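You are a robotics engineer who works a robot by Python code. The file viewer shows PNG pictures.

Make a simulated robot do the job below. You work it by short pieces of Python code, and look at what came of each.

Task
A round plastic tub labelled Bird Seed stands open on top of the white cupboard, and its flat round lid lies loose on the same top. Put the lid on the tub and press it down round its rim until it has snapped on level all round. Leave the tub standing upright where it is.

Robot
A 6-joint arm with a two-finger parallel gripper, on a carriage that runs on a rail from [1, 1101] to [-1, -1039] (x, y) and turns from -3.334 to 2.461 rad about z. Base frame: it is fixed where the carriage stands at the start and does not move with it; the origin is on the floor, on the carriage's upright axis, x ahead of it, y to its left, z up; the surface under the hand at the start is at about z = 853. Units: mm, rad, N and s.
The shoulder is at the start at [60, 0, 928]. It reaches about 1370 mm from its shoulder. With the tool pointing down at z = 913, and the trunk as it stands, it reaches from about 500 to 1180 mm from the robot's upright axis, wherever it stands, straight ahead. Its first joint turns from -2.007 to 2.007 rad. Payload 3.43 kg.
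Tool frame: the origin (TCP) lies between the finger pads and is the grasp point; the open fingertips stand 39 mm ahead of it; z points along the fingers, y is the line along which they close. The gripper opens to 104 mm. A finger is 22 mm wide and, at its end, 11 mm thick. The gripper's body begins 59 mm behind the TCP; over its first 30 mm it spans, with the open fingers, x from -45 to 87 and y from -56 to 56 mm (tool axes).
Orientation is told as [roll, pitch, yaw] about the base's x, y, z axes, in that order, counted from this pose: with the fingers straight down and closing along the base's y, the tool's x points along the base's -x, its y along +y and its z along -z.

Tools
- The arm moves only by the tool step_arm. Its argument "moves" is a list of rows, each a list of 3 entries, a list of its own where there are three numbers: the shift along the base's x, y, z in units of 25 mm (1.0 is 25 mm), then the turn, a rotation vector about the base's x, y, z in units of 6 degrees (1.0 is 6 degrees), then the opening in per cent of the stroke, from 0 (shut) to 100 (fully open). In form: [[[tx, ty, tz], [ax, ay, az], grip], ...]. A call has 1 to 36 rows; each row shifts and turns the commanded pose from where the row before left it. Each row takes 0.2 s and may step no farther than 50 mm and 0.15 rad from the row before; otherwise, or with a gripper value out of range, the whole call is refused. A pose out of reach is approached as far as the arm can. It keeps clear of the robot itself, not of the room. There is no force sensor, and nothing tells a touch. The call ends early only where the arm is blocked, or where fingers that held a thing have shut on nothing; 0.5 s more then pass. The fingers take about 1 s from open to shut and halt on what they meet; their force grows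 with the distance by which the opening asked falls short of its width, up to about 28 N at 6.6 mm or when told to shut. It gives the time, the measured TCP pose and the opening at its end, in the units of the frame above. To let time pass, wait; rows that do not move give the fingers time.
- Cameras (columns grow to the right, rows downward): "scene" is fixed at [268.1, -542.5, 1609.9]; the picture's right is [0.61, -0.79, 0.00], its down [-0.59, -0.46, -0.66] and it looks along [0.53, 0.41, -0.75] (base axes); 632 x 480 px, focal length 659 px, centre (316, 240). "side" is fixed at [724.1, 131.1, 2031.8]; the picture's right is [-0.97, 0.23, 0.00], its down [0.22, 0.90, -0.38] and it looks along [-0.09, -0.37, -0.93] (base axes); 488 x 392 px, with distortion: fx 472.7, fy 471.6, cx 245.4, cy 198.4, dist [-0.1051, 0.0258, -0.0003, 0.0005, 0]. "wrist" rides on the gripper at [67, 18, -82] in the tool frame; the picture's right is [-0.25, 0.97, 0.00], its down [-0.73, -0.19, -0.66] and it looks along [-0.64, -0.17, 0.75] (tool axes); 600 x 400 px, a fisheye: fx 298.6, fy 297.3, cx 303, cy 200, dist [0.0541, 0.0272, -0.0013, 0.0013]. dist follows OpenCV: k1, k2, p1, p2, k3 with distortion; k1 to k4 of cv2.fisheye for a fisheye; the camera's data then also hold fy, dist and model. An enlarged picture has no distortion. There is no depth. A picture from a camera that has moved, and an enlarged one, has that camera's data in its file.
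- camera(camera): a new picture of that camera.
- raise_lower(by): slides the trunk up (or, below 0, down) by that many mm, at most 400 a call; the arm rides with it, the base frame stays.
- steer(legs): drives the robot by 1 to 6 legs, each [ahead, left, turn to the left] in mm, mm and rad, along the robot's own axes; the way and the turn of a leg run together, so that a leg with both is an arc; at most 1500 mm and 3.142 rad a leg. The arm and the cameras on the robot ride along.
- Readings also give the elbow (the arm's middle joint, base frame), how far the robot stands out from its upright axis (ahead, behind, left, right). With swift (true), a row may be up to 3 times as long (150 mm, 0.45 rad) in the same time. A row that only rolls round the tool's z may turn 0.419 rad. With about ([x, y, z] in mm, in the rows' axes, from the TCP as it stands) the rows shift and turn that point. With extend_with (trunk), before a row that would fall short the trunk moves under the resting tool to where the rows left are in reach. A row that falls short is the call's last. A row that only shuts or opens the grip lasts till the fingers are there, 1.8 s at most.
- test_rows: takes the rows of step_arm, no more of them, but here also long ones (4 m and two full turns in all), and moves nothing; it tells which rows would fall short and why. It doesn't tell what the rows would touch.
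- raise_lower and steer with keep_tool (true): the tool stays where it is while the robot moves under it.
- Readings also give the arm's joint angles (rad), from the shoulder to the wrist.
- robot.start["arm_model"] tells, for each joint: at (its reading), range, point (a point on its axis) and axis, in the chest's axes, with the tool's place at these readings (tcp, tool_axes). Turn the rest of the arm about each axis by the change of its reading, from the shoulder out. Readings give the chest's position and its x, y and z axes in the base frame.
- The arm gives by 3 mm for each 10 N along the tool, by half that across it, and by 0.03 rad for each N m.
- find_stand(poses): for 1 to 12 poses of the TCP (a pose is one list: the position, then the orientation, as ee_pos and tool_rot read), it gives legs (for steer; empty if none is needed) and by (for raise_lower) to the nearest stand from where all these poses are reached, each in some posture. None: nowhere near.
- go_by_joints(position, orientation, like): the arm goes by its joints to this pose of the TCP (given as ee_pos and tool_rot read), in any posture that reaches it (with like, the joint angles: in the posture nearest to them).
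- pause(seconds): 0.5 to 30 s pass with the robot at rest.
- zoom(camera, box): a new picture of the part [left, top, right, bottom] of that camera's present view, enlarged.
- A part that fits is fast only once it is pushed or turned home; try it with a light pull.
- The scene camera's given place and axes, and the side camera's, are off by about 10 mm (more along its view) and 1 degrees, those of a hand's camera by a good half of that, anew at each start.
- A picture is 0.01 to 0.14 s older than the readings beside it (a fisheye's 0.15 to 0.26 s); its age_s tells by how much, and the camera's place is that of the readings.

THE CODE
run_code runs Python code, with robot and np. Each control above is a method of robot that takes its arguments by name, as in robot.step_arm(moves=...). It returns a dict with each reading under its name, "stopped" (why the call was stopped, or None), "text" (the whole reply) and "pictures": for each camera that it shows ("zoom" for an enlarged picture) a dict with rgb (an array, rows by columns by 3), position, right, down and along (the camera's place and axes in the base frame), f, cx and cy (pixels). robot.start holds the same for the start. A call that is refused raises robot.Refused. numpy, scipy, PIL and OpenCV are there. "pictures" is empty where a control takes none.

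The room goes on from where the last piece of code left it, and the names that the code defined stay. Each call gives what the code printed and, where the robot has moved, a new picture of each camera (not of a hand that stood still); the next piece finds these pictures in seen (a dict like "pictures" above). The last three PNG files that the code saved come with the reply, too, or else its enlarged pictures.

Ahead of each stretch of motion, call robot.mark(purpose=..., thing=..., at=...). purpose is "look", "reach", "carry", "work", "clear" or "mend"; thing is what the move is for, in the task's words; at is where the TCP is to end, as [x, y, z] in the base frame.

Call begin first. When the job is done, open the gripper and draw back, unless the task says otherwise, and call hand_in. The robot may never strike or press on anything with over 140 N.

Request:
begin()

```text
The code runs in /workdir/runs/start0.
t: 0.0
ee_pos: [681.2, -240.3, 1196.3]
tool_rot: [-0.001, -0.001, -0.001]
grip_width: 104.2
joint angles: [0.37, 0.279, 0.0, 1.763, 0.0, 1.1, -0.37]
elbow: [278.0, -86.7, 1575.5]
trunk travel left (down, up): [-543.0, 447.0]
robot x, y, heading: [-2.4, 3.1, 0.003]
stands out: [748.0, 271.0, 1331.0, 1270.0]
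chest position: [-0.4, 0.6, 927.2]
chest axes: [[1.0, 0.0, 0.0], [0.0, 1.0, 0.0], [0.0, 0.0, 1.0]]
at 0 s; pictures: scene, wrist, side
```

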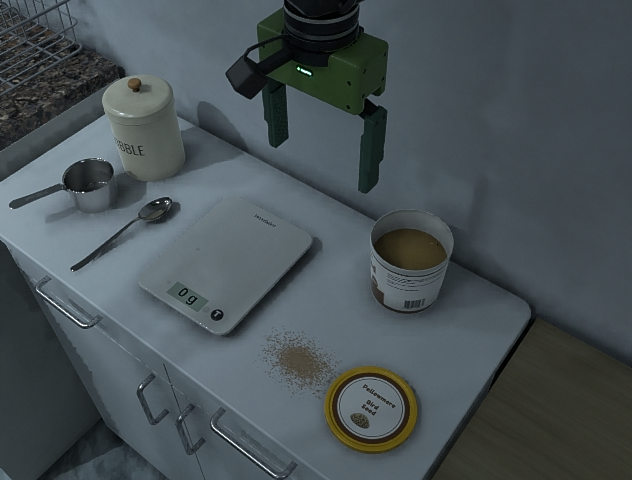

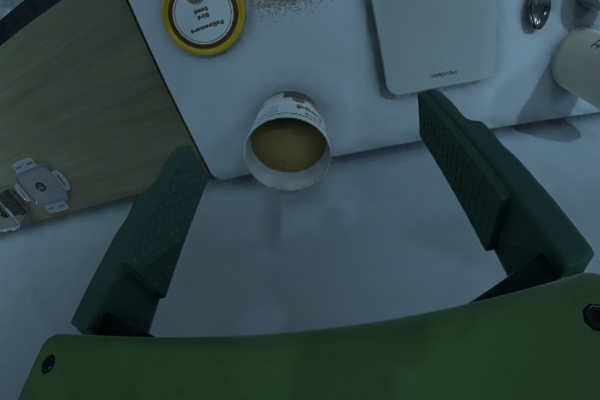

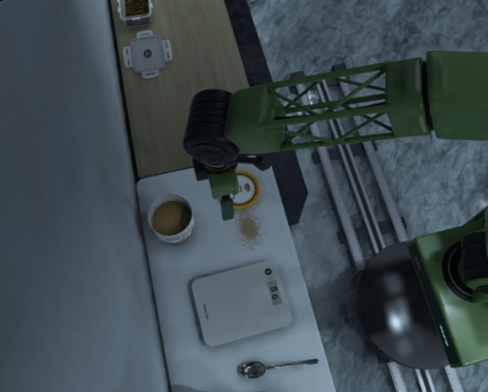

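```python
print(robot.start.keys())
for k,v in robot.start.items():
    if k!='pictures': print(k, v)
for c,p in robot.start['pictures'].items():
    print(c,{k:(v if k!='rgb' else v.shape) for k,v in p.items()})
z1=robot.zoom(camera='scene',box=[350,190,480,330])
z2=robot.zoom(camera='scene',box=[310,350,440,470])
z3=robot.zoom(camera='side',box=[135,160,275,260])
for z in (z1,z2,z3):
    print(z['text'])
    print({k:(v if k!='rgb' else v.shape) for k,v in z['pictures']['zoom'].items()})
```

```text
dict_keys(['stopped', 'text', 't', 'ee_pos', 'tool_rot', 'grip_width', 'joint angles', 'elbow', 'trunk travel left (down, up)', 'robot x, y, heading', 'stands out', 'chest position', 'chest axes', 'pictures', 'arm_model'])
stopped None
text t: 0.0
ee_pos: [681.2, -240.3, 1196.3]
tool_rot: [-0.001, -0.001, -0.001]
grip_width: 104.2
joint angles: [0.37, 0.279, 0.0, 1.763, 0.0, 1.1, -0.37]
elbow: [278.0, -86.7, 1575.5]
trunk travel left (down, up): [-543.0, 447.0]
robot x, y, heading: [-2.4, 3.1, 0.003]
stands out: [748.0, 271.0, 1331.0, 1270.0]
chest position: [-0.4, 0.6, 927.2]
chest axes: [[1.0, 0.0, 0.0], [0.0, 1.0, 0.0], [0.0, 0.0, 1.0]]
t 0.0
ee_pos [681.2, -240.3, 1196.3]
tool_rot [-0.001, -0.001, -0.001]
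grip_width 104.2
joint angles [0.37, 0.279, 0.0, 1.763, 0.0, 1.1, -0.37]
elbow [278.0, -86.7, 1575.5]
trunk travel left (down, up) [-543.0, 447.0]
robot x, y, heading [-2.4, 3.1, 0.003]
stands out [748.0, 271.0, 1331.0, 1270.0]
chest position [-0.4, 0.6, 927.2]
chest axes [[1.0, 0.0, 0.0], [0.0, 1.0, 0.0], [0.0, 0.0, 1.0]]
arm_model {'at': [0.36966, 0.27978, 0.0, 1.76261, -0.00017, 1.09921, -0.36966], 'range': [[-1.95477, 1.95477], [-0.31416, 2.70526], [0.0, 0.0], [0.03491, 2.56563], [-2.86234, 2.86234], [-2.00713, 2.00713], [-3.00197, 3.00197]], 'point': [[60.0, 0.0, -100.0], [60.0, 0.0, 0.0], [113.3, -20.7, 199.0], [279.3, -85.0, 650.4], [421.2, -140.0, 624.8], [681.0, -240.7, 482.7], [681.0, -240.7, 412.7]], 'axis': [[0.0, 0.0, -1.0], [0.3613, 0.9324, 0.0], [0.0, 0.0, 0.0], [0.3613, 0.9324, 0.0], [0.8307, -0.3219, -0.4543], [0.3613, 0.9324, -0.0001], [0.0, -0.0001, -1.0]], 'slides': [False, False, False, False, False, False, False], 'tcp': [681.0, -240.7, 268.2], 'tool_axes': [[-1.0, 0.0, 0.0], [0.0, 1.0, -0.0001], [0.0, -0.0001, -1.0]]}
scene {'position': array([ 268.1, -542.5, 1609.9]), 'right': array([ 0.6107, -0.7919,  0.    ]), 'down': array([-0.5922, -0.4567, -0.6638]), 'along': array([ 0.5257,  0.4054, -0.7479]), 'f': 659.4, 'cx': 316.0, 'cy': 240.0, 'age_s': 0.024, 'rgb': (480, 632, 3)}
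wrist {'position': array([ 613.9, -223. , 1279.8]), 'right': array([0.2513, 0.9679, 0.001 ]), 'down': array([ 0.7297, -0.1902,  0.6568]), 'along': array([ 0.6359, -0.1643, -0.7541]), 'f': 298.6, 'cx': 303.0, 'cy': 200.0, 'fy': 297.3, 'dist': array([ 0.0541,  0.0272, -0.0013,  0.0013]), 'model': 'fisheye', 'age_s': 0.175, 'rgb': (400, 600, 3)}
side {'position': array([ 724.1,  131.1, 2031.8]), 'right': array([-0.9725,  0.2329,  0.    ]), 'down': array([ 0.2155,  0.9001, -0.3787]), 'along': array([-0.0882, -0.3683, -0.9255]), 'f': 472.7, 'cx': 245.4, 'cy': 198.4, 'fy': 471.6, 'dist': array([-0.1051,  0.0258, -0.0003,  0.0005,  0.    ]), 'model': 'radial', 'age_s': 0.027, 'rgb': (392, 488, 3)}
3.43 times; it has an f, cx and cy of its own
{'position': array([ 268.1, -542.5, 1609.9]), 'right': array([ 0.6107, -0.7919,  0.    ]), 'down': array([-0.5922, -0.4567, -0.6638]), 'along': array([ 0.5257,  0.4054, -0.7479]), 'f': 2260.8, 'cx': -23.4, 'cy': 171.4, 'age_s': 0.024, 'rgb': (480, 632, 3)}
4.00 times; it has an f, cx and cy of its own
{'position': array([ 268.1, -542.5, 1609.9]), 'right': array([ 0.6107, -0.7919,  0.    ]), 'down': array([-0.5922, -0.4567, -0.6638]), 'along': array([ 0.5257,  0.4054, -0.7479]), 'f': 2637.6, 'cx': 80.0, 'cy': -440.0, 'age_s': 0.024, 'rgb': (480, 632, 3)}
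3.46 times; it has an f, cx and cy of its own
{'position': array([ 724.1,  131.1, 2031.8]), 'right': array([-0.9725,  0.2329,  0.    ]), 'down': array([ 0.2155,  0.9001, -0.3787]), 'along': array([-0.0882, -0.3683, -0.9255]), 'f': 1636.6, 'cx': 385.1, 'cy': 155.1, 'age_s': 0.027, 'rgb': (392, 488, 3)}
at 0 s; pictures: 002_zoom.png, 003_zoom.png, 004_zoom.png
```

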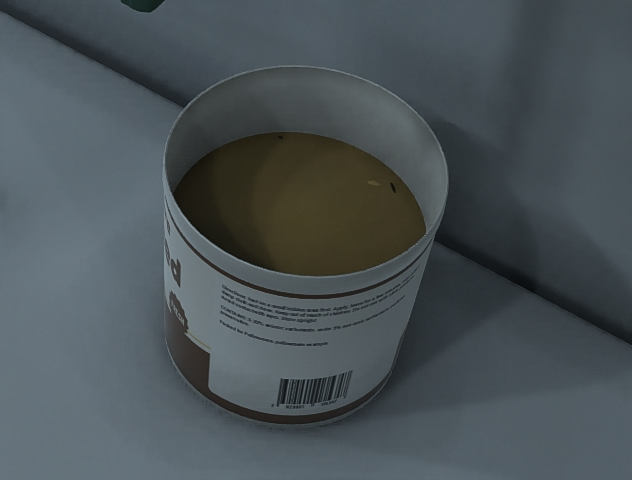

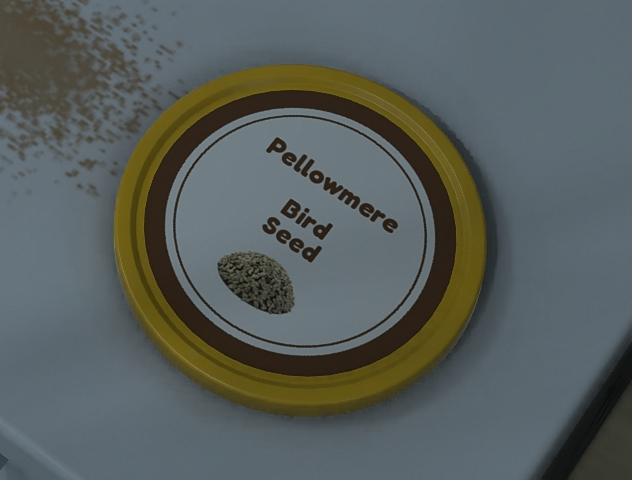

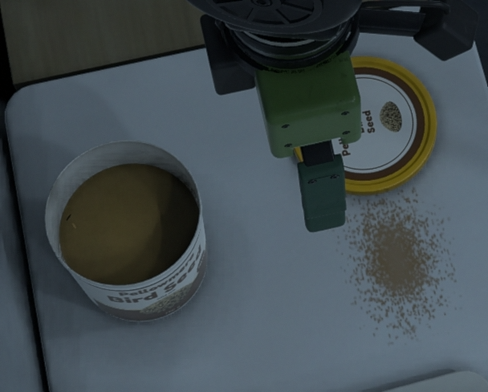

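```python
import cv2
from PIL import Image
from scipy.optimize import least_squares
from scipy.spatial.transform import Rotation as Rot
def ray(p,u,v):
    fy=p.get('fy',p['f'])
    K=np.array([[p['f'],0,p['cx']],[0,fy,p['cy']],[0,0,1.]])
    pts=np.array([[[u,v]]],float)
    if p.get('model')=='fisheye': x,y=cv2.fisheye.undistortPoints(pts,K,np.array(p['dist'],float))[0,0]
    elif p.get('model')=='radial': x,y=cv2.undistortPoints(pts,K,np.array(p['dist'],float))[0,0]
    else: x,y=(u-p['cx'])/p['f'],(v-p['cy'])/fy
    d=x*np.array(p['right'])+y*np.array(p['down'])+np.array(p['along'])
    return np.array(p['position'],float),d/np.linalg.norm(d)
def onz(p,u,v,z):
    o,d=ray(p,u,v); return o+d*(z-o[2])/d[2]
def proj(p,X):
    X=np.atleast_2d(np.array(X,float))-np.array(p['position'])
    c=np.stack([X@p['right'],X@p['down'],X@p['along']],1)
    fy=p.get('fy',p['f'])
    K=np.array([[p['f'],0,p['cx']],[0,fy,p['cy']],[0,0,1.]])
    if p.get('model')=='fisheye': return cv2.fisheye.projectPoints(c[None],np.zeros(3),np.zeros(3),K,np.array(p['dist'],float))[0][0]
    if p.get('model')=='radial': return cv2.projectPoints(c,np.zeros(3),np.zeros(3),K,np.array(p['dist'],float))[0][:,0]
    return np.stack([c[:,0]/c[:,2]*p['f']+p['cx'],c[:,1]/c[:,2]*fy+p['cy']],1)
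def tri(rays):
    A=np.zeros((3,3));b=np.zeros(3)
    for o,d in rays:
        M=np.eye(3)-np.outer(d,d);A+=M;b+=M@o
    X=np.linalg.solve(A,b)
    return X,[np.linalg.norm(np.cross(X-o,d)) for o,d in rays]
P1,P2,P3=[z['pictures']['zoom'] for z in (z1,z2,z3)]
for z in (853,862):
    a=onz(P2,114,235,z);b=onz(P2,487,245,z);print(z,a,b,np.linalg.norm(a-b),(a+b)/2)
print(tri([ray(P1,306,171),ray(P3,124,214)]))
w1=robot.zoom(camera='wrist',box=[225,80,355,200])
w2=robot.zoom(camera='wrist',box=[140,0,270,80])
W1=w1['pictures']['zoom'];W2=w2['pictures']['zoom']
for z in (W1,W2):print({k:(v if k!='rgb' else v.shape) for k,v in z.items()})
```

```text
853 [ 583.15584346 -312.96983475  853.        ] [ 651.47743774 -407.1265075   853.        ] 116.33279532596201 [ 617.3166406  -360.04817113  853.        ]
862 [ 579.40963843 -315.69908761  862.        ] [ 646.91884752 -408.73618042  862.        ] 114.94952784289455 [ 613.16424297 -362.21763401  862.        ]
(array([ 806.71449138, -292.05484336,  959.14312436]), [np.float64(3.7969132119755096), np.float64(3.7969132119754976)])
{'position': array([ 613.9, -223. , 1279.8]), 'right': array([0.2513, 0.9679, 0.001 ]), 'down': array([ 0.7297, -0.1902,  0.6568]), 'along': array([ 0.6359, -0.1643, -0.7541]), 'f': 1296.3, 'cx': 361.2, 'cy': 579.2, 'age_s': 0.175, 'rgb': (600, 600, 3)}
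{'position': array([ 613.9, -223. , 1279.8]), 'right': array([0.2513, 0.9679, 0.001 ]), 'down': array([ 0.7297, -0.1902,  0.6568]), 'along': array([ 0.6359, -0.1643, -0.7541]), 'f': 1059.1, 'cx': 722.8, 'cy': 969.9, 'age_s': 0.175, 'rgb': (600, 600, 3)}
at 0 s; pictures: 005_zoom.png, 006_zoom.png
```

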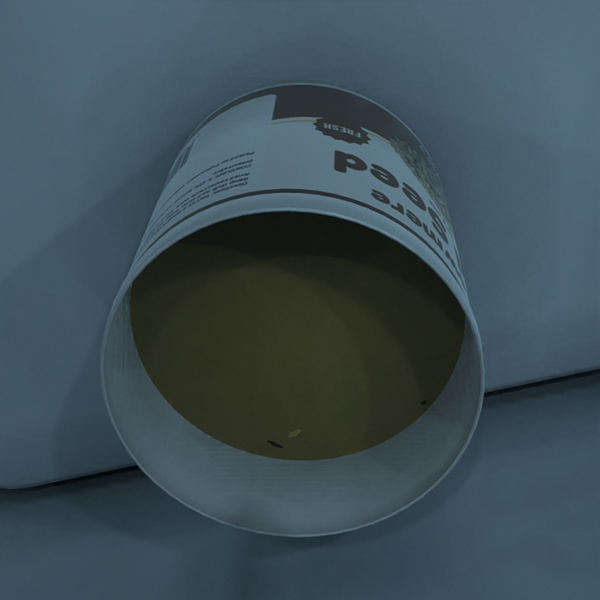

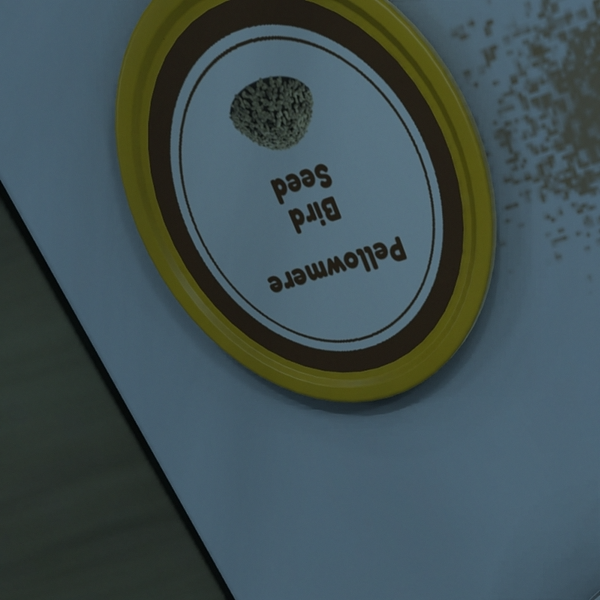

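```python
def zm(cam,box):
    return robot.zoom(camera=cam,box=box)['pictures']['zoom']
def save(p,name,g=1.6,s=1):
    im=p['rgb'] if isinstance(p,dict) else p
    im=np.clip(im.astype(float)*g,0,255).astype(np.uint8)
    if s!=1: im=cv2.resize(im,None,fx=s,fy=s,interpolation=cv2.INTER_CUBIC)
    Image.fromarray(im).save(name)
A=zm('scene',[318,362,424,458]); save(A,'a.png',1.8,2)
B=zm('scene',[180,290,550,480]); save(B,'b.png',1.6,2)
C=zm('side',[125,140,325,300]); save(C,'c.png',1.5,2)
```

```text
at 0 s; pictures: a.png, b.png, c.png
```

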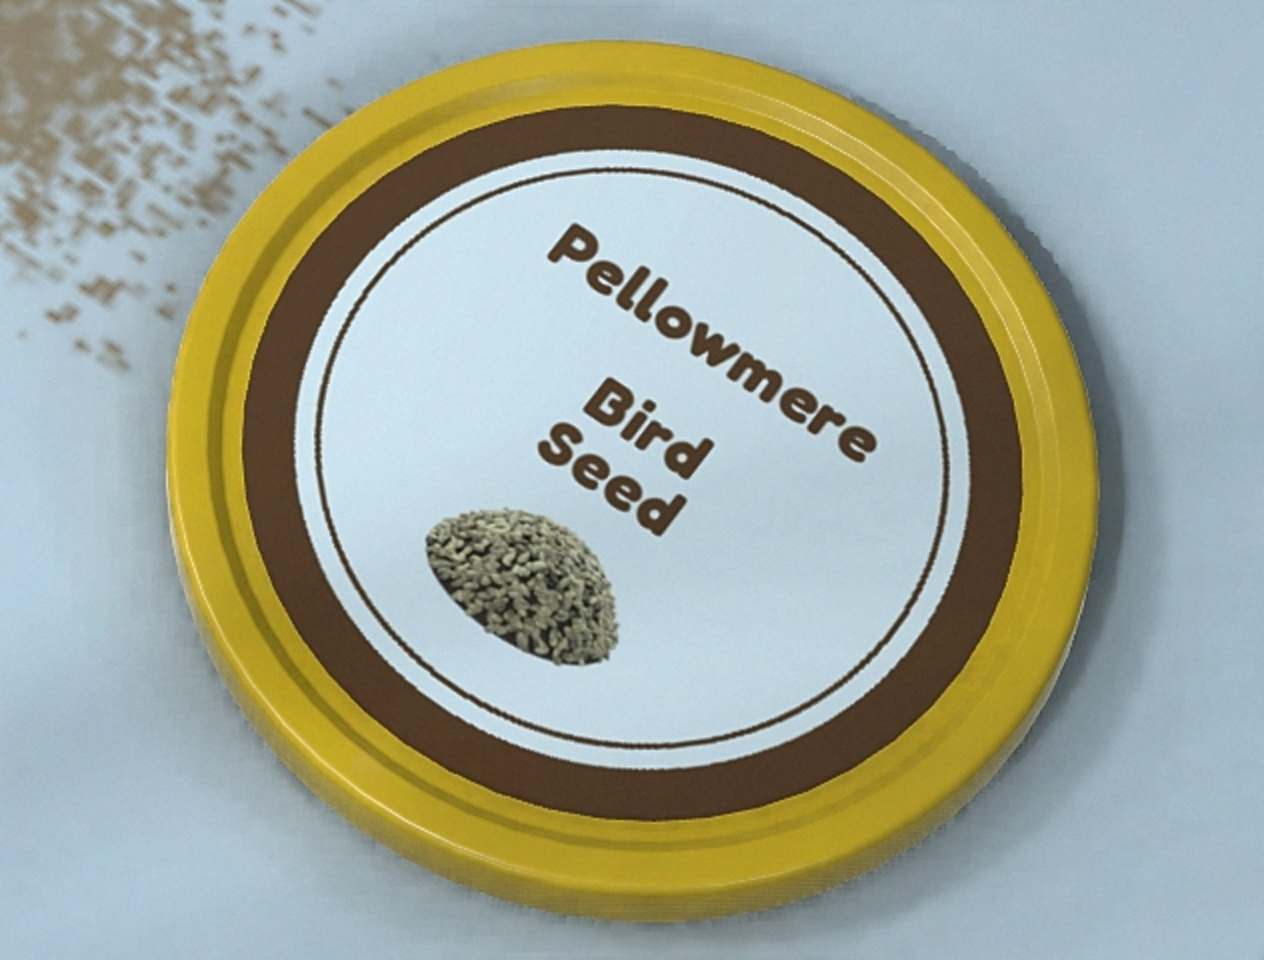

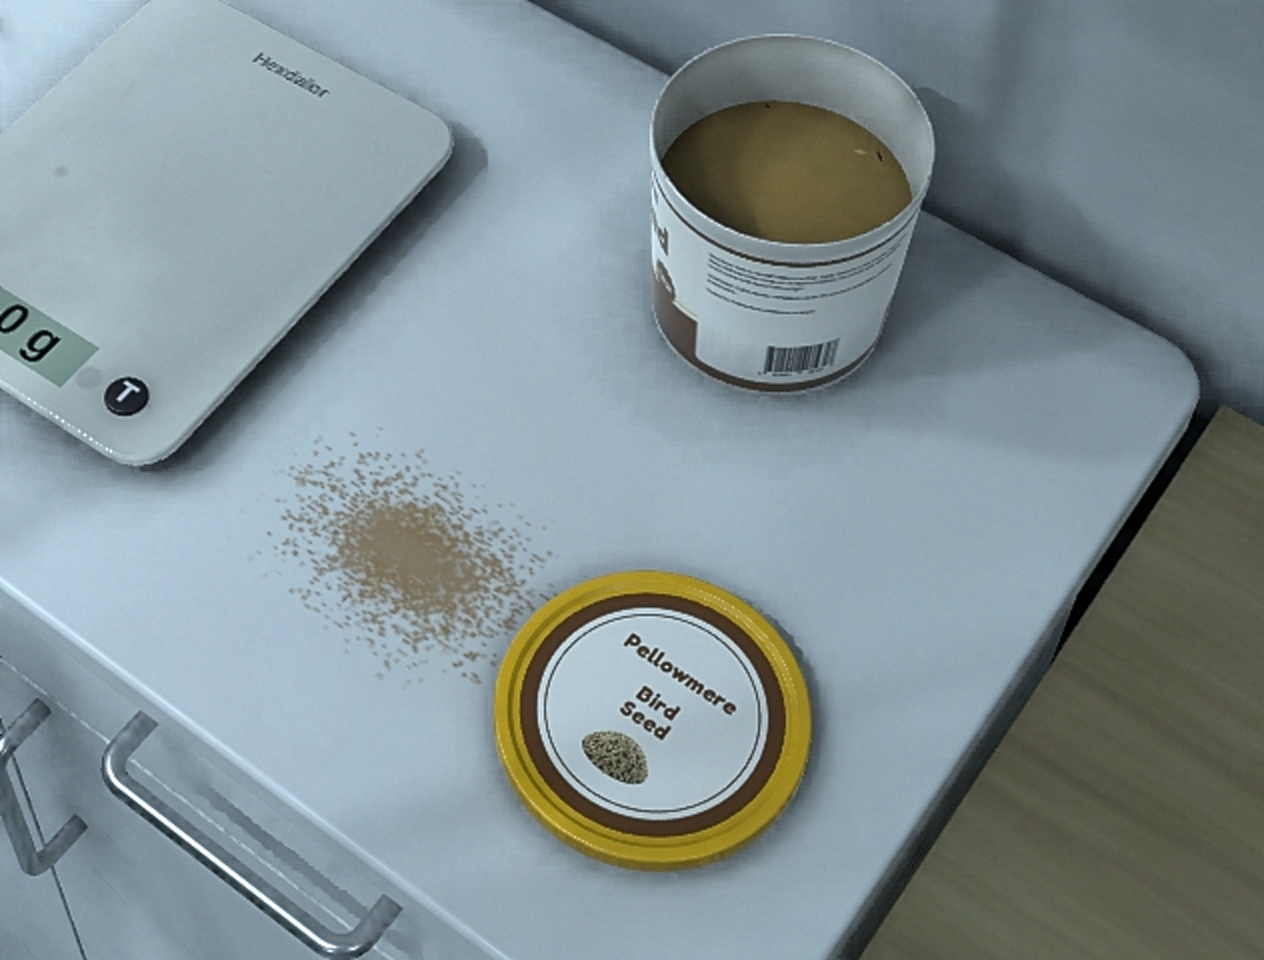

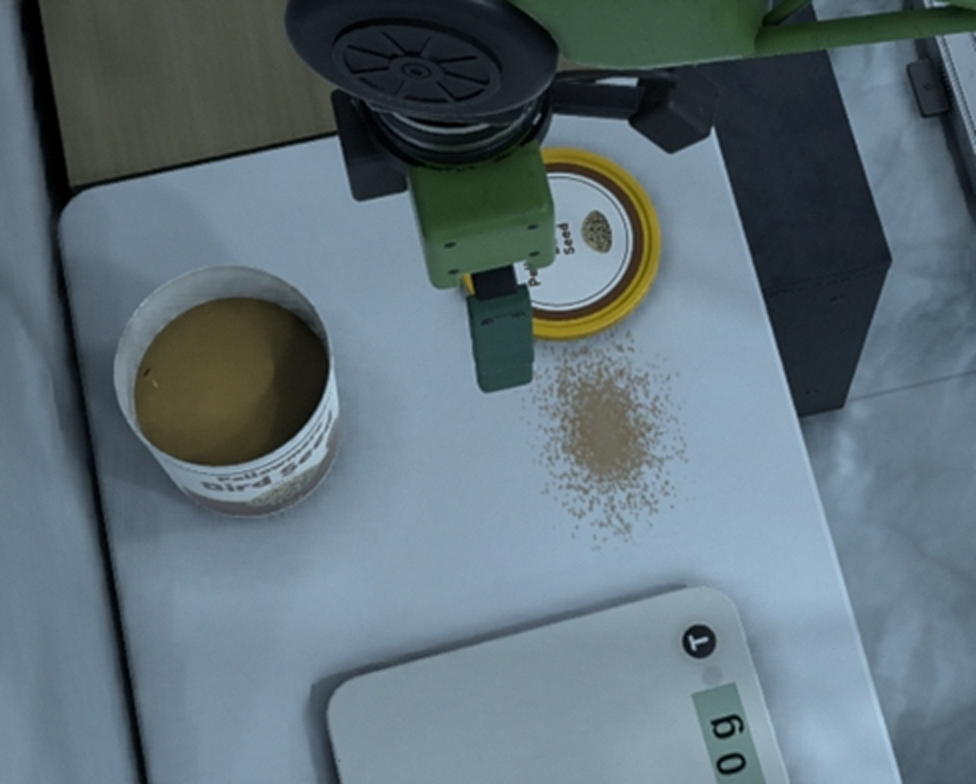

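```python
from scipy.ndimage import map_coordinates, gaussian_filter
def ell_pts(pts,n=90):
    (cx,cy),(a,b),ang=cv2.fitEllipse(np.array(pts,np.float32))
    t=np.linspace(0,2*np.pi,n,endpoint=False);an=np.radians(ang)
    R=np.array([[np.cos(an),-np.sin(an)],[np.sin(an),np.cos(an)]])
    P=(R@np.stack([a/2*np.cos(t),b/2*np.sin(t)])).T+[cx,cy]
    N=(R@np.stack([b*np.cos(t),a*np.sin(t)])).T;N/=np.linalg.norm(N,axis=1)[:,None]
    return P,N
def snap(img,P,N,w=5,sign=0,thr=1.0):
    g=gaussian_filter(img.astype(float),0.8);out=[]
    s=np.arange(-w,w+.01,.25)
    for p,n in zip(P,N):
        q=p+s[:,None]*n
        if q.min()<1 or q[:,0].max()>img.shape[1]-2 or q[:,1].max()>img.shape[0]-2: continue
        v=map_coordinates(g,[q[:,1],q[:,0]],order=3);d=np.gradient(v,.25)
        d=np.abs(d) if sign==0 else d*sign
        i=d.argmax()
        if d[i]>thr and 0<i<len(s)-1: out.append(q[i])
    return np.array(out)
def robust_ell(Q,tol=1.2):
    keep=np.ones(len(Q),bool)
    for t in (4,3,2,tol,tol):
        P,_=ell_pts(Q[keep],3000)
        d=np.min(np.linalg.norm(Q[:,None]-P[None],axis=2),1);keep=d<max(t,tol)
    return Q[keep]
gray=lambda p:p['rgb'].astype(float).mean(2)
yel=lambda p:p['rgb'][...,0].astype(float)*.5+p['rgb'][...,1]*.5-p['rgb'][...,2]
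def edge(p,pts,ch=gray,sign=0,w=5,thr=1.0,tol=1.2):
    P,N=ell_pts(pts);Q=robust_ell(snap(ch(p),P,N,w,sign,thr),tol)
    P,N=ell_pts(Q);return robust_ell(snap(ch(p),P,N,2.5,sign,thr),tol)
E={}
E['rim_scene']=(P1,edge(P1,[(164,165),(200,95),(295,66),(400,102),(448,180),(410,252),(320,277),(215,245)]))
E['rim_side']=(P3,edge(P3,[(45,215),(70,163),(125,141),(180,163),(202,210),(180,262),(120,286),(68,264)],w=3))
E['rim_wrist']=(W1,edge(W1,[(101,365),(150,257),(290,208),(430,262),(484,370),(430,487),(295,537),(160,485)]))
E['wh_scene']=(A,edge(A,np.array([(296,440),(390,235),(620,150),(860,235),(970,470),(880,682),(650,769),(400,675)])/2,sign=-1,thr=5))
E['wh_wrist']=(W2,edge(W2,[(171,140),(195,55),(265,24),(380,85),(443,220),(415,320),(340,351),(225,280)],sign=-1,thr=5))
E['wh_side']=(C,edge(C,np.array([(560,172),(605,186),(632,230),(626,272),(600,299),(560,311),(535,306)])/2,sign=-1,w=3,thr=8))
def draw(p,Qs,g=1.6):
    im=np.clip(p['rgb']*g,0,255).astype(np.uint8).copy()
    for Q in Qs:
        for q in Q: cv2.circle(im,(int(round(q[0])),int(round(q[1]))),1,(255,0,0),-1)
    return im
def tile(ims,nc=3):
    h=max(i.shape[0] for i in ims);w=max(i.shape[1] for i in ims)
    nr=-(-len(ims)//nc);T=np.zeros((nr*h,nc*w,3),np.uint8)
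    for k,i in enumerate(ims):T[k//nc*h:k//nc*h+i.shape[0],k%nc*w:k%nc*w+i.shape[1]]=i
    return T
Image.fromarray(tile([draw(p,[Q]) for p,Q in E.values()])).save('a.png')
def circ(p,Q,z):
    X=np.array([onz(p,u,v,z) for u,v in Q])[:,:2]
    r=least_squares(lambda a:np.linalg.norm(X-a[:2],axis=1)-a[2],[*X.mean(0),50])
    return r.x.round(2),np.std(r.fun).round(2)
for k,(p,Q) in E.items():
    for z in ((950,960,970) if 'rim' in k else (852,862,872)): print(k,len(Q),z,circ(p,Q,z))
```

```text
rim_scene 84 950 (array([ 812.57, -285.17,   54.91]), np.float64(0.39))
rim_scene 84 960 (array([ 804.32, -289.07,   54.08]), np.float64(0.39))
rim_scene 84 970 (array([ 796.07, -292.97,   53.25]), np.float64(0.38))
rim_side 88 950 (array([ 811.18, -300.91,   54.27]), np.float64(0.32))
rim_side 88 960 (array([ 810.38, -296.92,   53.76]), np.float64(0.32))
rim_side 88 970 (array([ 809.57, -292.93,   53.26]), np.float64(0.31))
rim_wrist 78 950 (array([ 813.9 , -295.79,   56.62]), np.float64(0.24))
rim_wrist 78 960 (array([ 807.83, -293.58,   54.91]), np.float64(0.23))
rim_wrist 78 970 (array([ 801.77, -291.38,   53.19]), np.float64(0.22))
wh_scene 90 852 (array([ 621.22, -357.13,   42.36]), np.float64(0.1))
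wh_scene 90 862 (array([ 616.56, -359.58,   41.8 ]), np.float64(0.1))
wh_scene 90 872 (array([ 611.9 , -362.02,   41.24]), np.float64(0.1))
wh_wrist 59 852 (array([ 615.62, -361.93,   41.89]), np.float64(0.5))
wh_wrist 59 862 (array([ 615.58, -358.68,   40.91]), np.float64(0.49))
wh_wrist 59 872 (array([ 615.54, -355.44,   39.93]), np.float64(0.47))
wh_side 54 852 (array([ 622.64, -369.49,   42.36]), np.float64(0.07))
wh_side 54 862 (array([ 623.5 , -365.25,   42.  ]), np.float64(0.07))
wh_side 54 872 (array([ 624.36, -361.01,   41.64]), np.float64(0.07))
at 0 s; pictures: a.png
```

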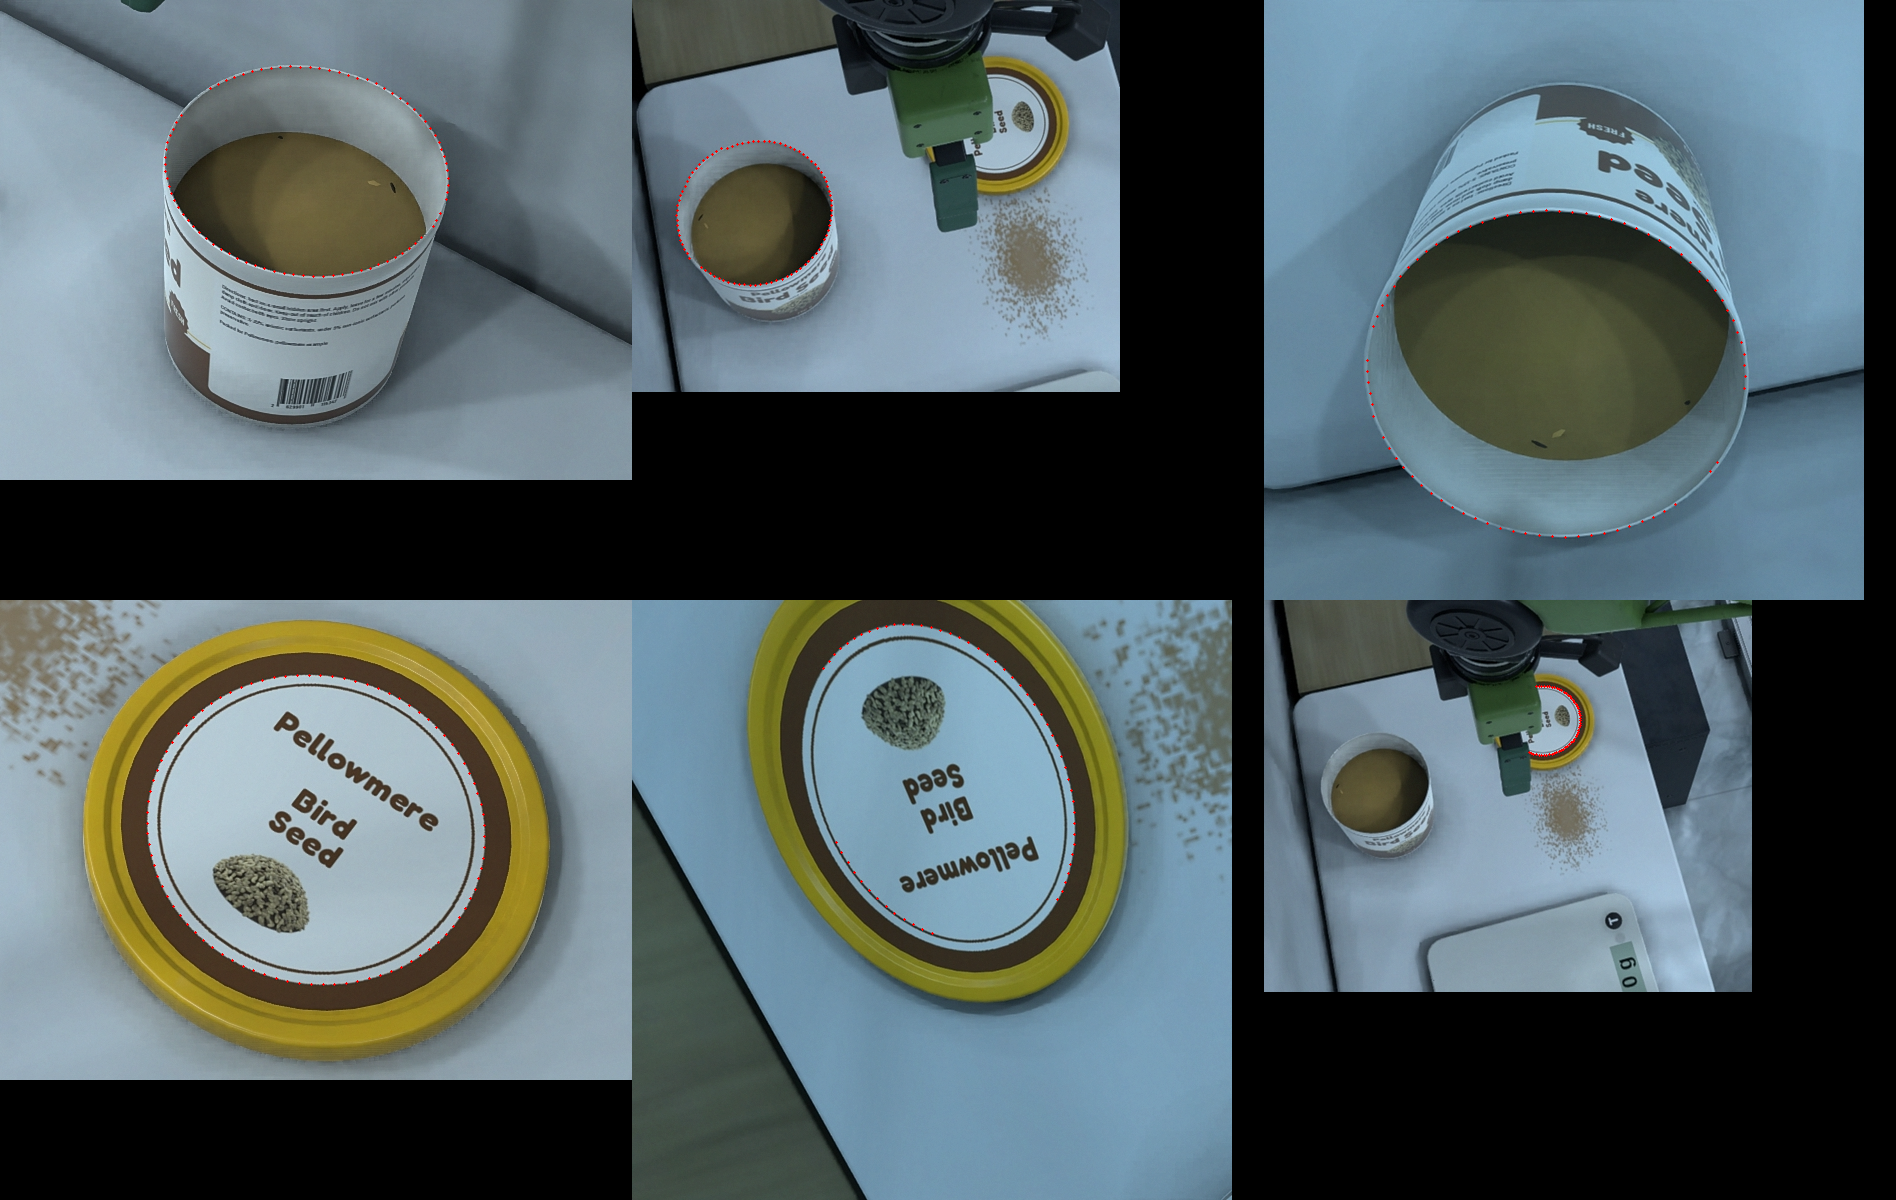

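```python
E['wh_wrist']=(W2,edge(W2,[(171,140),(195,55),(265,24),(380,85),(443,220),(422,315),(340,351),(220,280),(185,215)],sign=-1,thr=5,w=4))
for z in (852,862): print(circ(*E['wh_wrist'],z))
print('front edge scene',[onz(B,u/2,v/2,853).round(1) for u,v in [(0,582),(250,772),(495,955)]])
print('front edge side',[onz(C,u/2,v/2,853).round(1) for u,v in [(716,130),(800,420),(898,780)]])
print('right edge scene',[onz(B,u/2,v/2,853).round(1) for u,v in [(830,958),(1180,425)]])
print('right edge side',[onz(C,u/2,v/2,853).round(1) for u,v in [(90,188),(335,136)]])
print('back edge side',[onz(C,u/2,v/2,853).round(1) for u,v in [(62,240),(148,780)]])
F1=zm('scene',[335,95,415,200]);F2=zm('scene',[235,60,315,160]);F3=zm('side',[190,155,265,225])
F4=zm('wrist',[400,70,600,300]);F5=zm('wrist',[50,130,250,340])
Image.fromarray(tile([draw(p,[],2.5) for p in (F1,F2,F3,F4,F5)])).save('a.png')
G=zm('scene',[210,0,410,200]);save(G,'b.png',2.2,2)
```

```text
(array([ 616.59, -363.49,   43.18]), np.float64(0.04))
(array([ 616.53, -360.21,   42.17]), np.float64(0.04))
front edge scene [array([ 512.6, -129.5,  853. ]), array([ 512.3, -256.7,  853. ]), array([ 513. , -366.7,  853. ])]
front edge side [array([ 518.2, -414.6,  853. ]), array([ 518.2, -234. ,  853. ]), array([521.3, -34.6, 853. ])]
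right edge scene [array([ 581.7, -457.4,  853. ]), array([ 854.8, -455. ,  853. ])]
right edge side [array([ 873.2, -461.9,  853. ]), array([ 731.6, -461.8,  853. ])]
back edge side [array([ 893.5, -433.7,  853. ]), array([ 895.2, -124.1,  853. ])]
at 0 s; pictures: a.png, b.png
```

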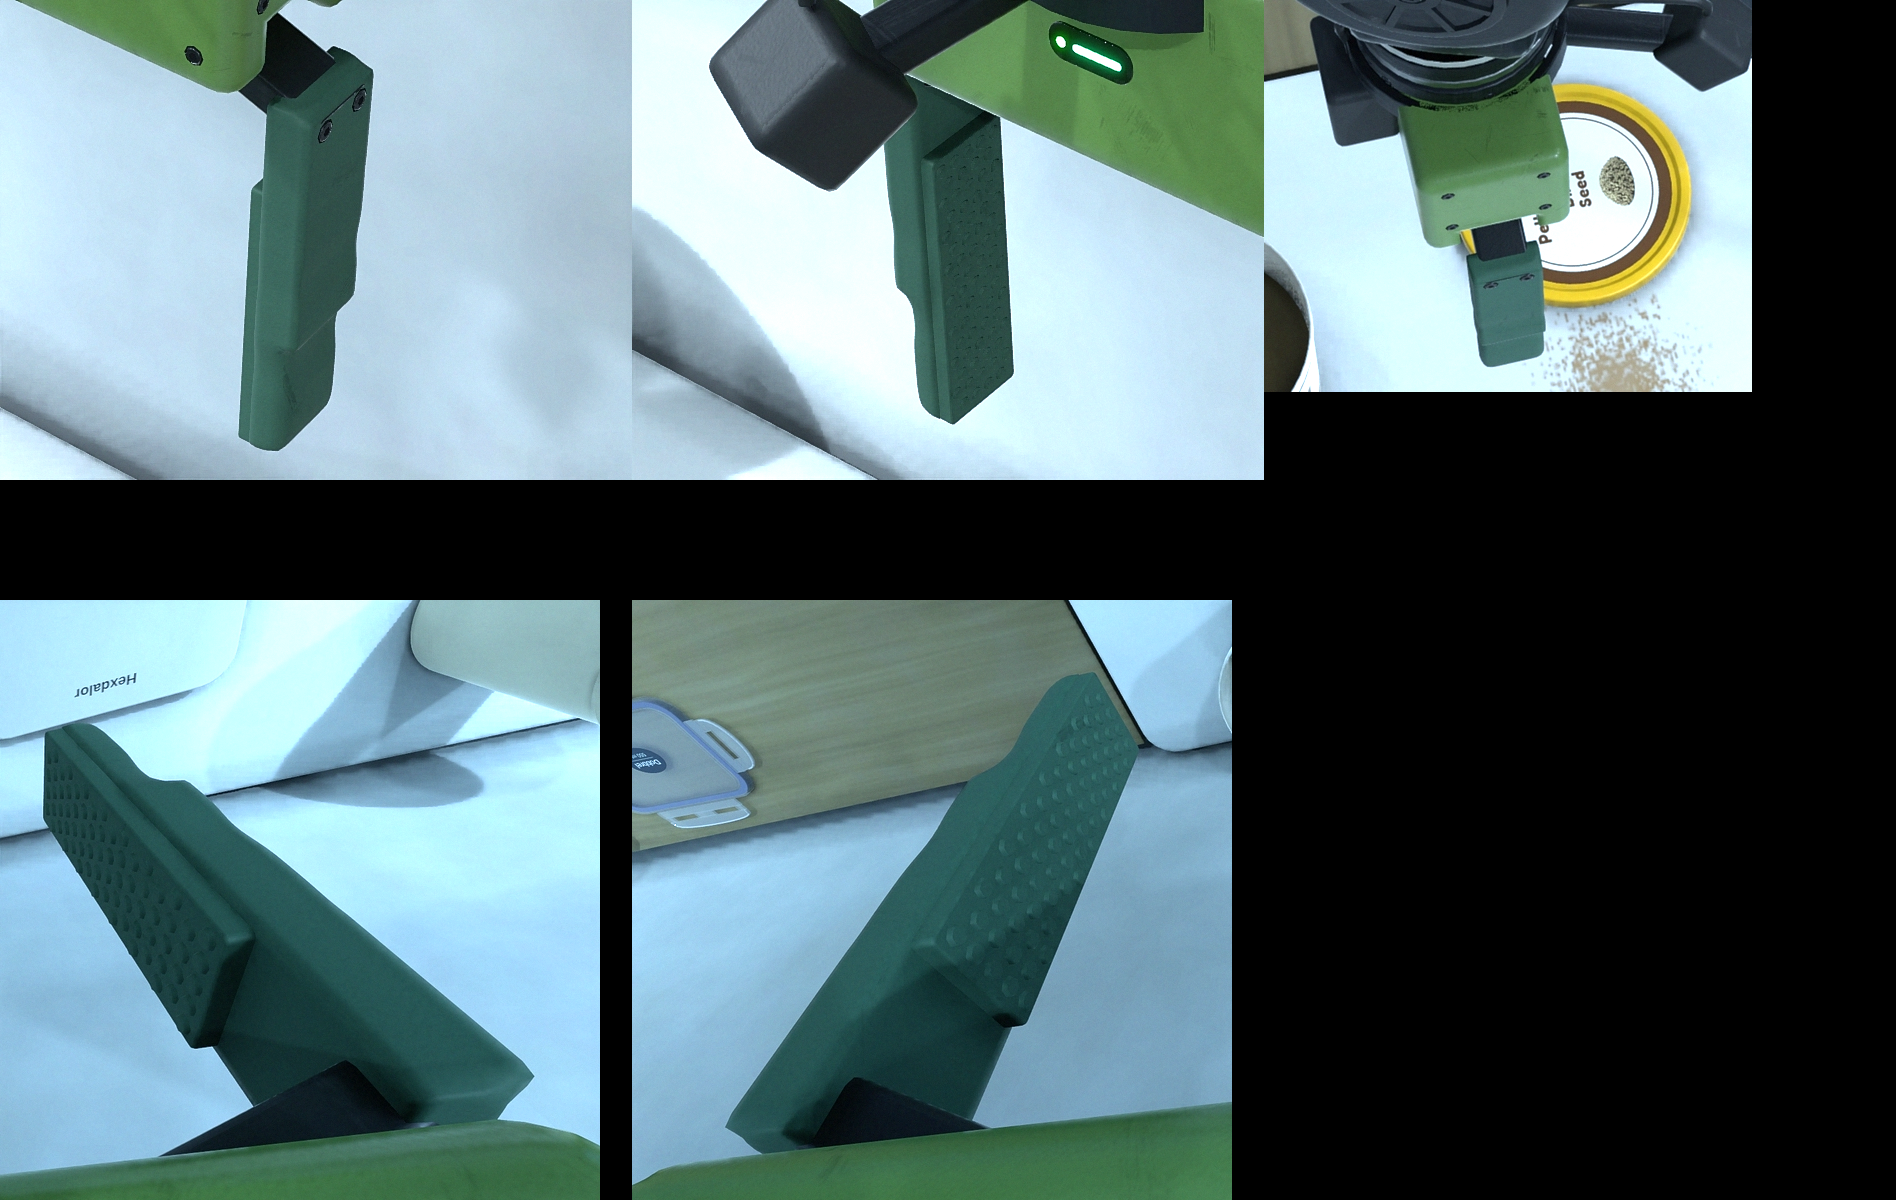

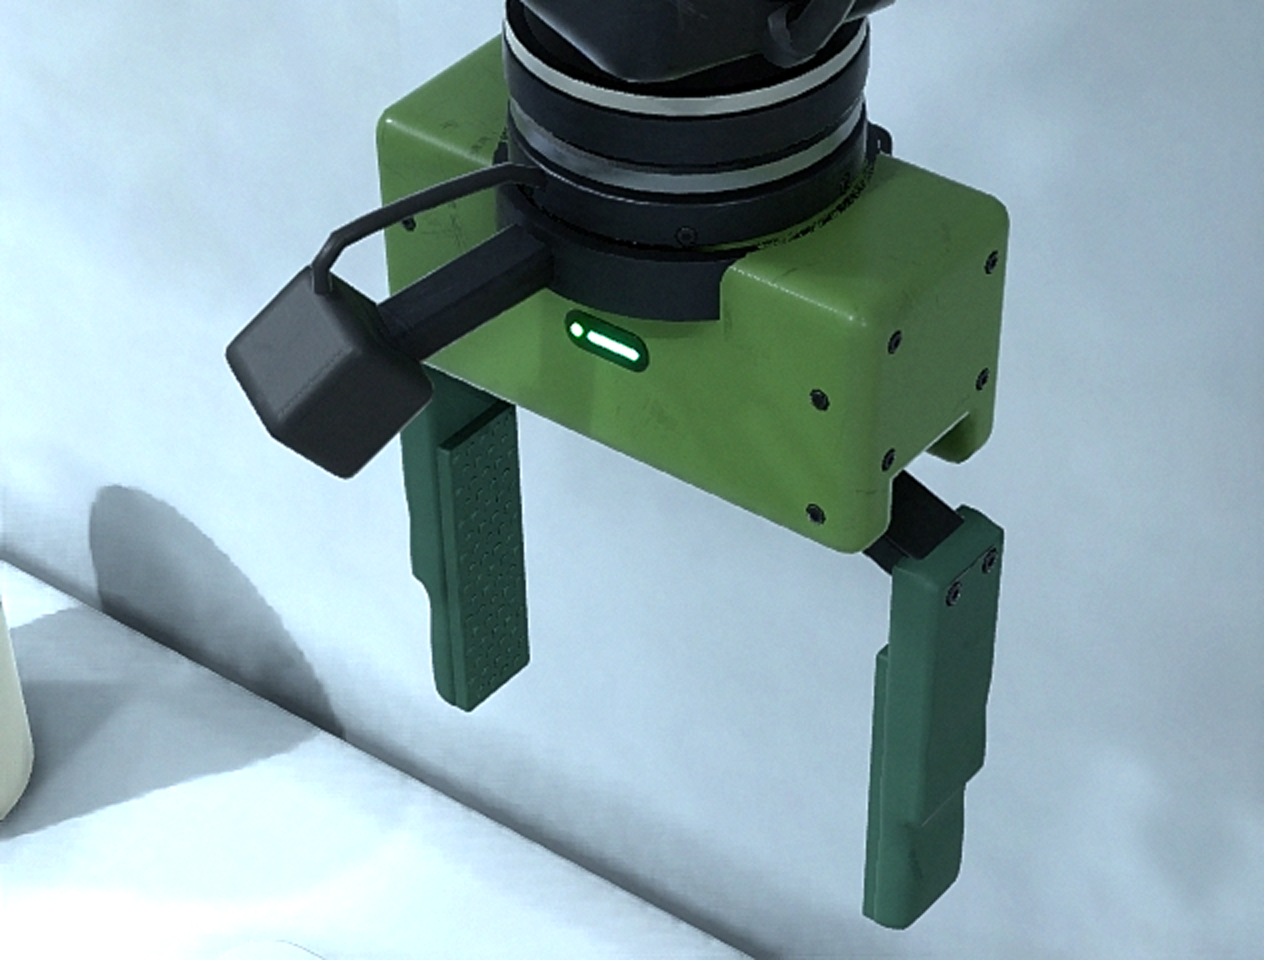

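```python
R0=np.diag([-1.,1,-1])
def toolR(rot): return Rot.from_euler('xyz',rot).as_matrix()@R0
S0=dict(pos=np.array(robot.start['ee_pos']),rot=np.array(robot.start['tool_rot']),w=104.2)
base={c:{k:v for k,v in p.items() if k!='rgb'} for c,p in robot.start['pictures'].items()}
def zat(cam,X,half=40,pic=None):
    u,v=proj(pic or base[cam],X)[0]
    W,H={'scene':(632,480),'side':(488,392),'wrist':(600,400)}[cam]
    return zm(cam,[int(max(0,u-half)),int(max(0,v-half)),int(min(W,u+half)),int(min(H,v+half))])
def crop(p,uv,h=30,s=6,g=2.5,label=''):
    u,v=int(round(uv[0])),int(round(uv[1]))
    im=cv2.copyMakeBorder(p['rgb'],200,200,200,200,cv2.BORDER_CONSTANT)[v+200-h:v+200+h,u+200-h:u+200+h]
    im=im.astype(float);lo,hi=np.percentile(im,1),np.percentile(im,99.5)
    im=(np.clip((im-lo)/(hi-lo+1e-6),0,1)**0.6*255).astype(np.uint8)
    im=cv2.resize(im,None,fx=s,fy=s,interpolation=cv2.INTER_CUBIC)
    c=(int((uv[0]-u+h+.5)*s),int((uv[1]-v+h+.5)*s))
    cv2.drawMarker(im,c,(255,0,0),cv2.MARKER_CROSS,14,1)
    cv2.putText(im,f'{label} {uv[0]:.1f},{uv[1]:.1f}',(4,16),0,.5,(255,0,255),1)
    return im
T_sc=zm('scene',[160,255,250,340]);T_sd=zm('side',[235,250,305,320])
H_sc=zm('scene',[225,180,305,260]);H_sd=zm('side',[170,275,240,345]);H_w=zm('wrist',[400,30,490,110])
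Wall_w=zm('wrist',[150,0,520,200])
pp=[(F2,(321,423)),(F2,(381,373)),(F1,(239,437)),(F4,(46,131)),(F4,(44,220)),(F5,(461,73)),(F5,(507,146))]
Image.fromarray(tile([crop(p,uv) for p,uv in pp],4)).save('a.png')
Image.fromarray(tile([draw(p,[],1.8) for p in (T_sc,T_sd,Wall_w,H_sc,H_sd,H_w)])).save('b.png')
Rt=toolR(S0['rot'])
for sx in (1,-1):
  for sy in (1,-1):
    X=S0['pos']+Rt@np.array([11*sx,52.1*sy,39])
    print(sx,sy,proj(F2 if sy>0 else F1,X).round(1),proj(F4 if sy>0 else F5,X).round(1))
```

```text
1 1 [[353.4 410. ]] [[ 29.9 139.4]]
1 -1 [[266.3 422.6]] [[472.3  76.7]]
-1 1 [[416.4 358.9]] [[ 30.1 224.2]]
-1 -1 [[323.6 367.5]] [[517.  153.7]]
at 0 s; pictures: a.png, b.png
```

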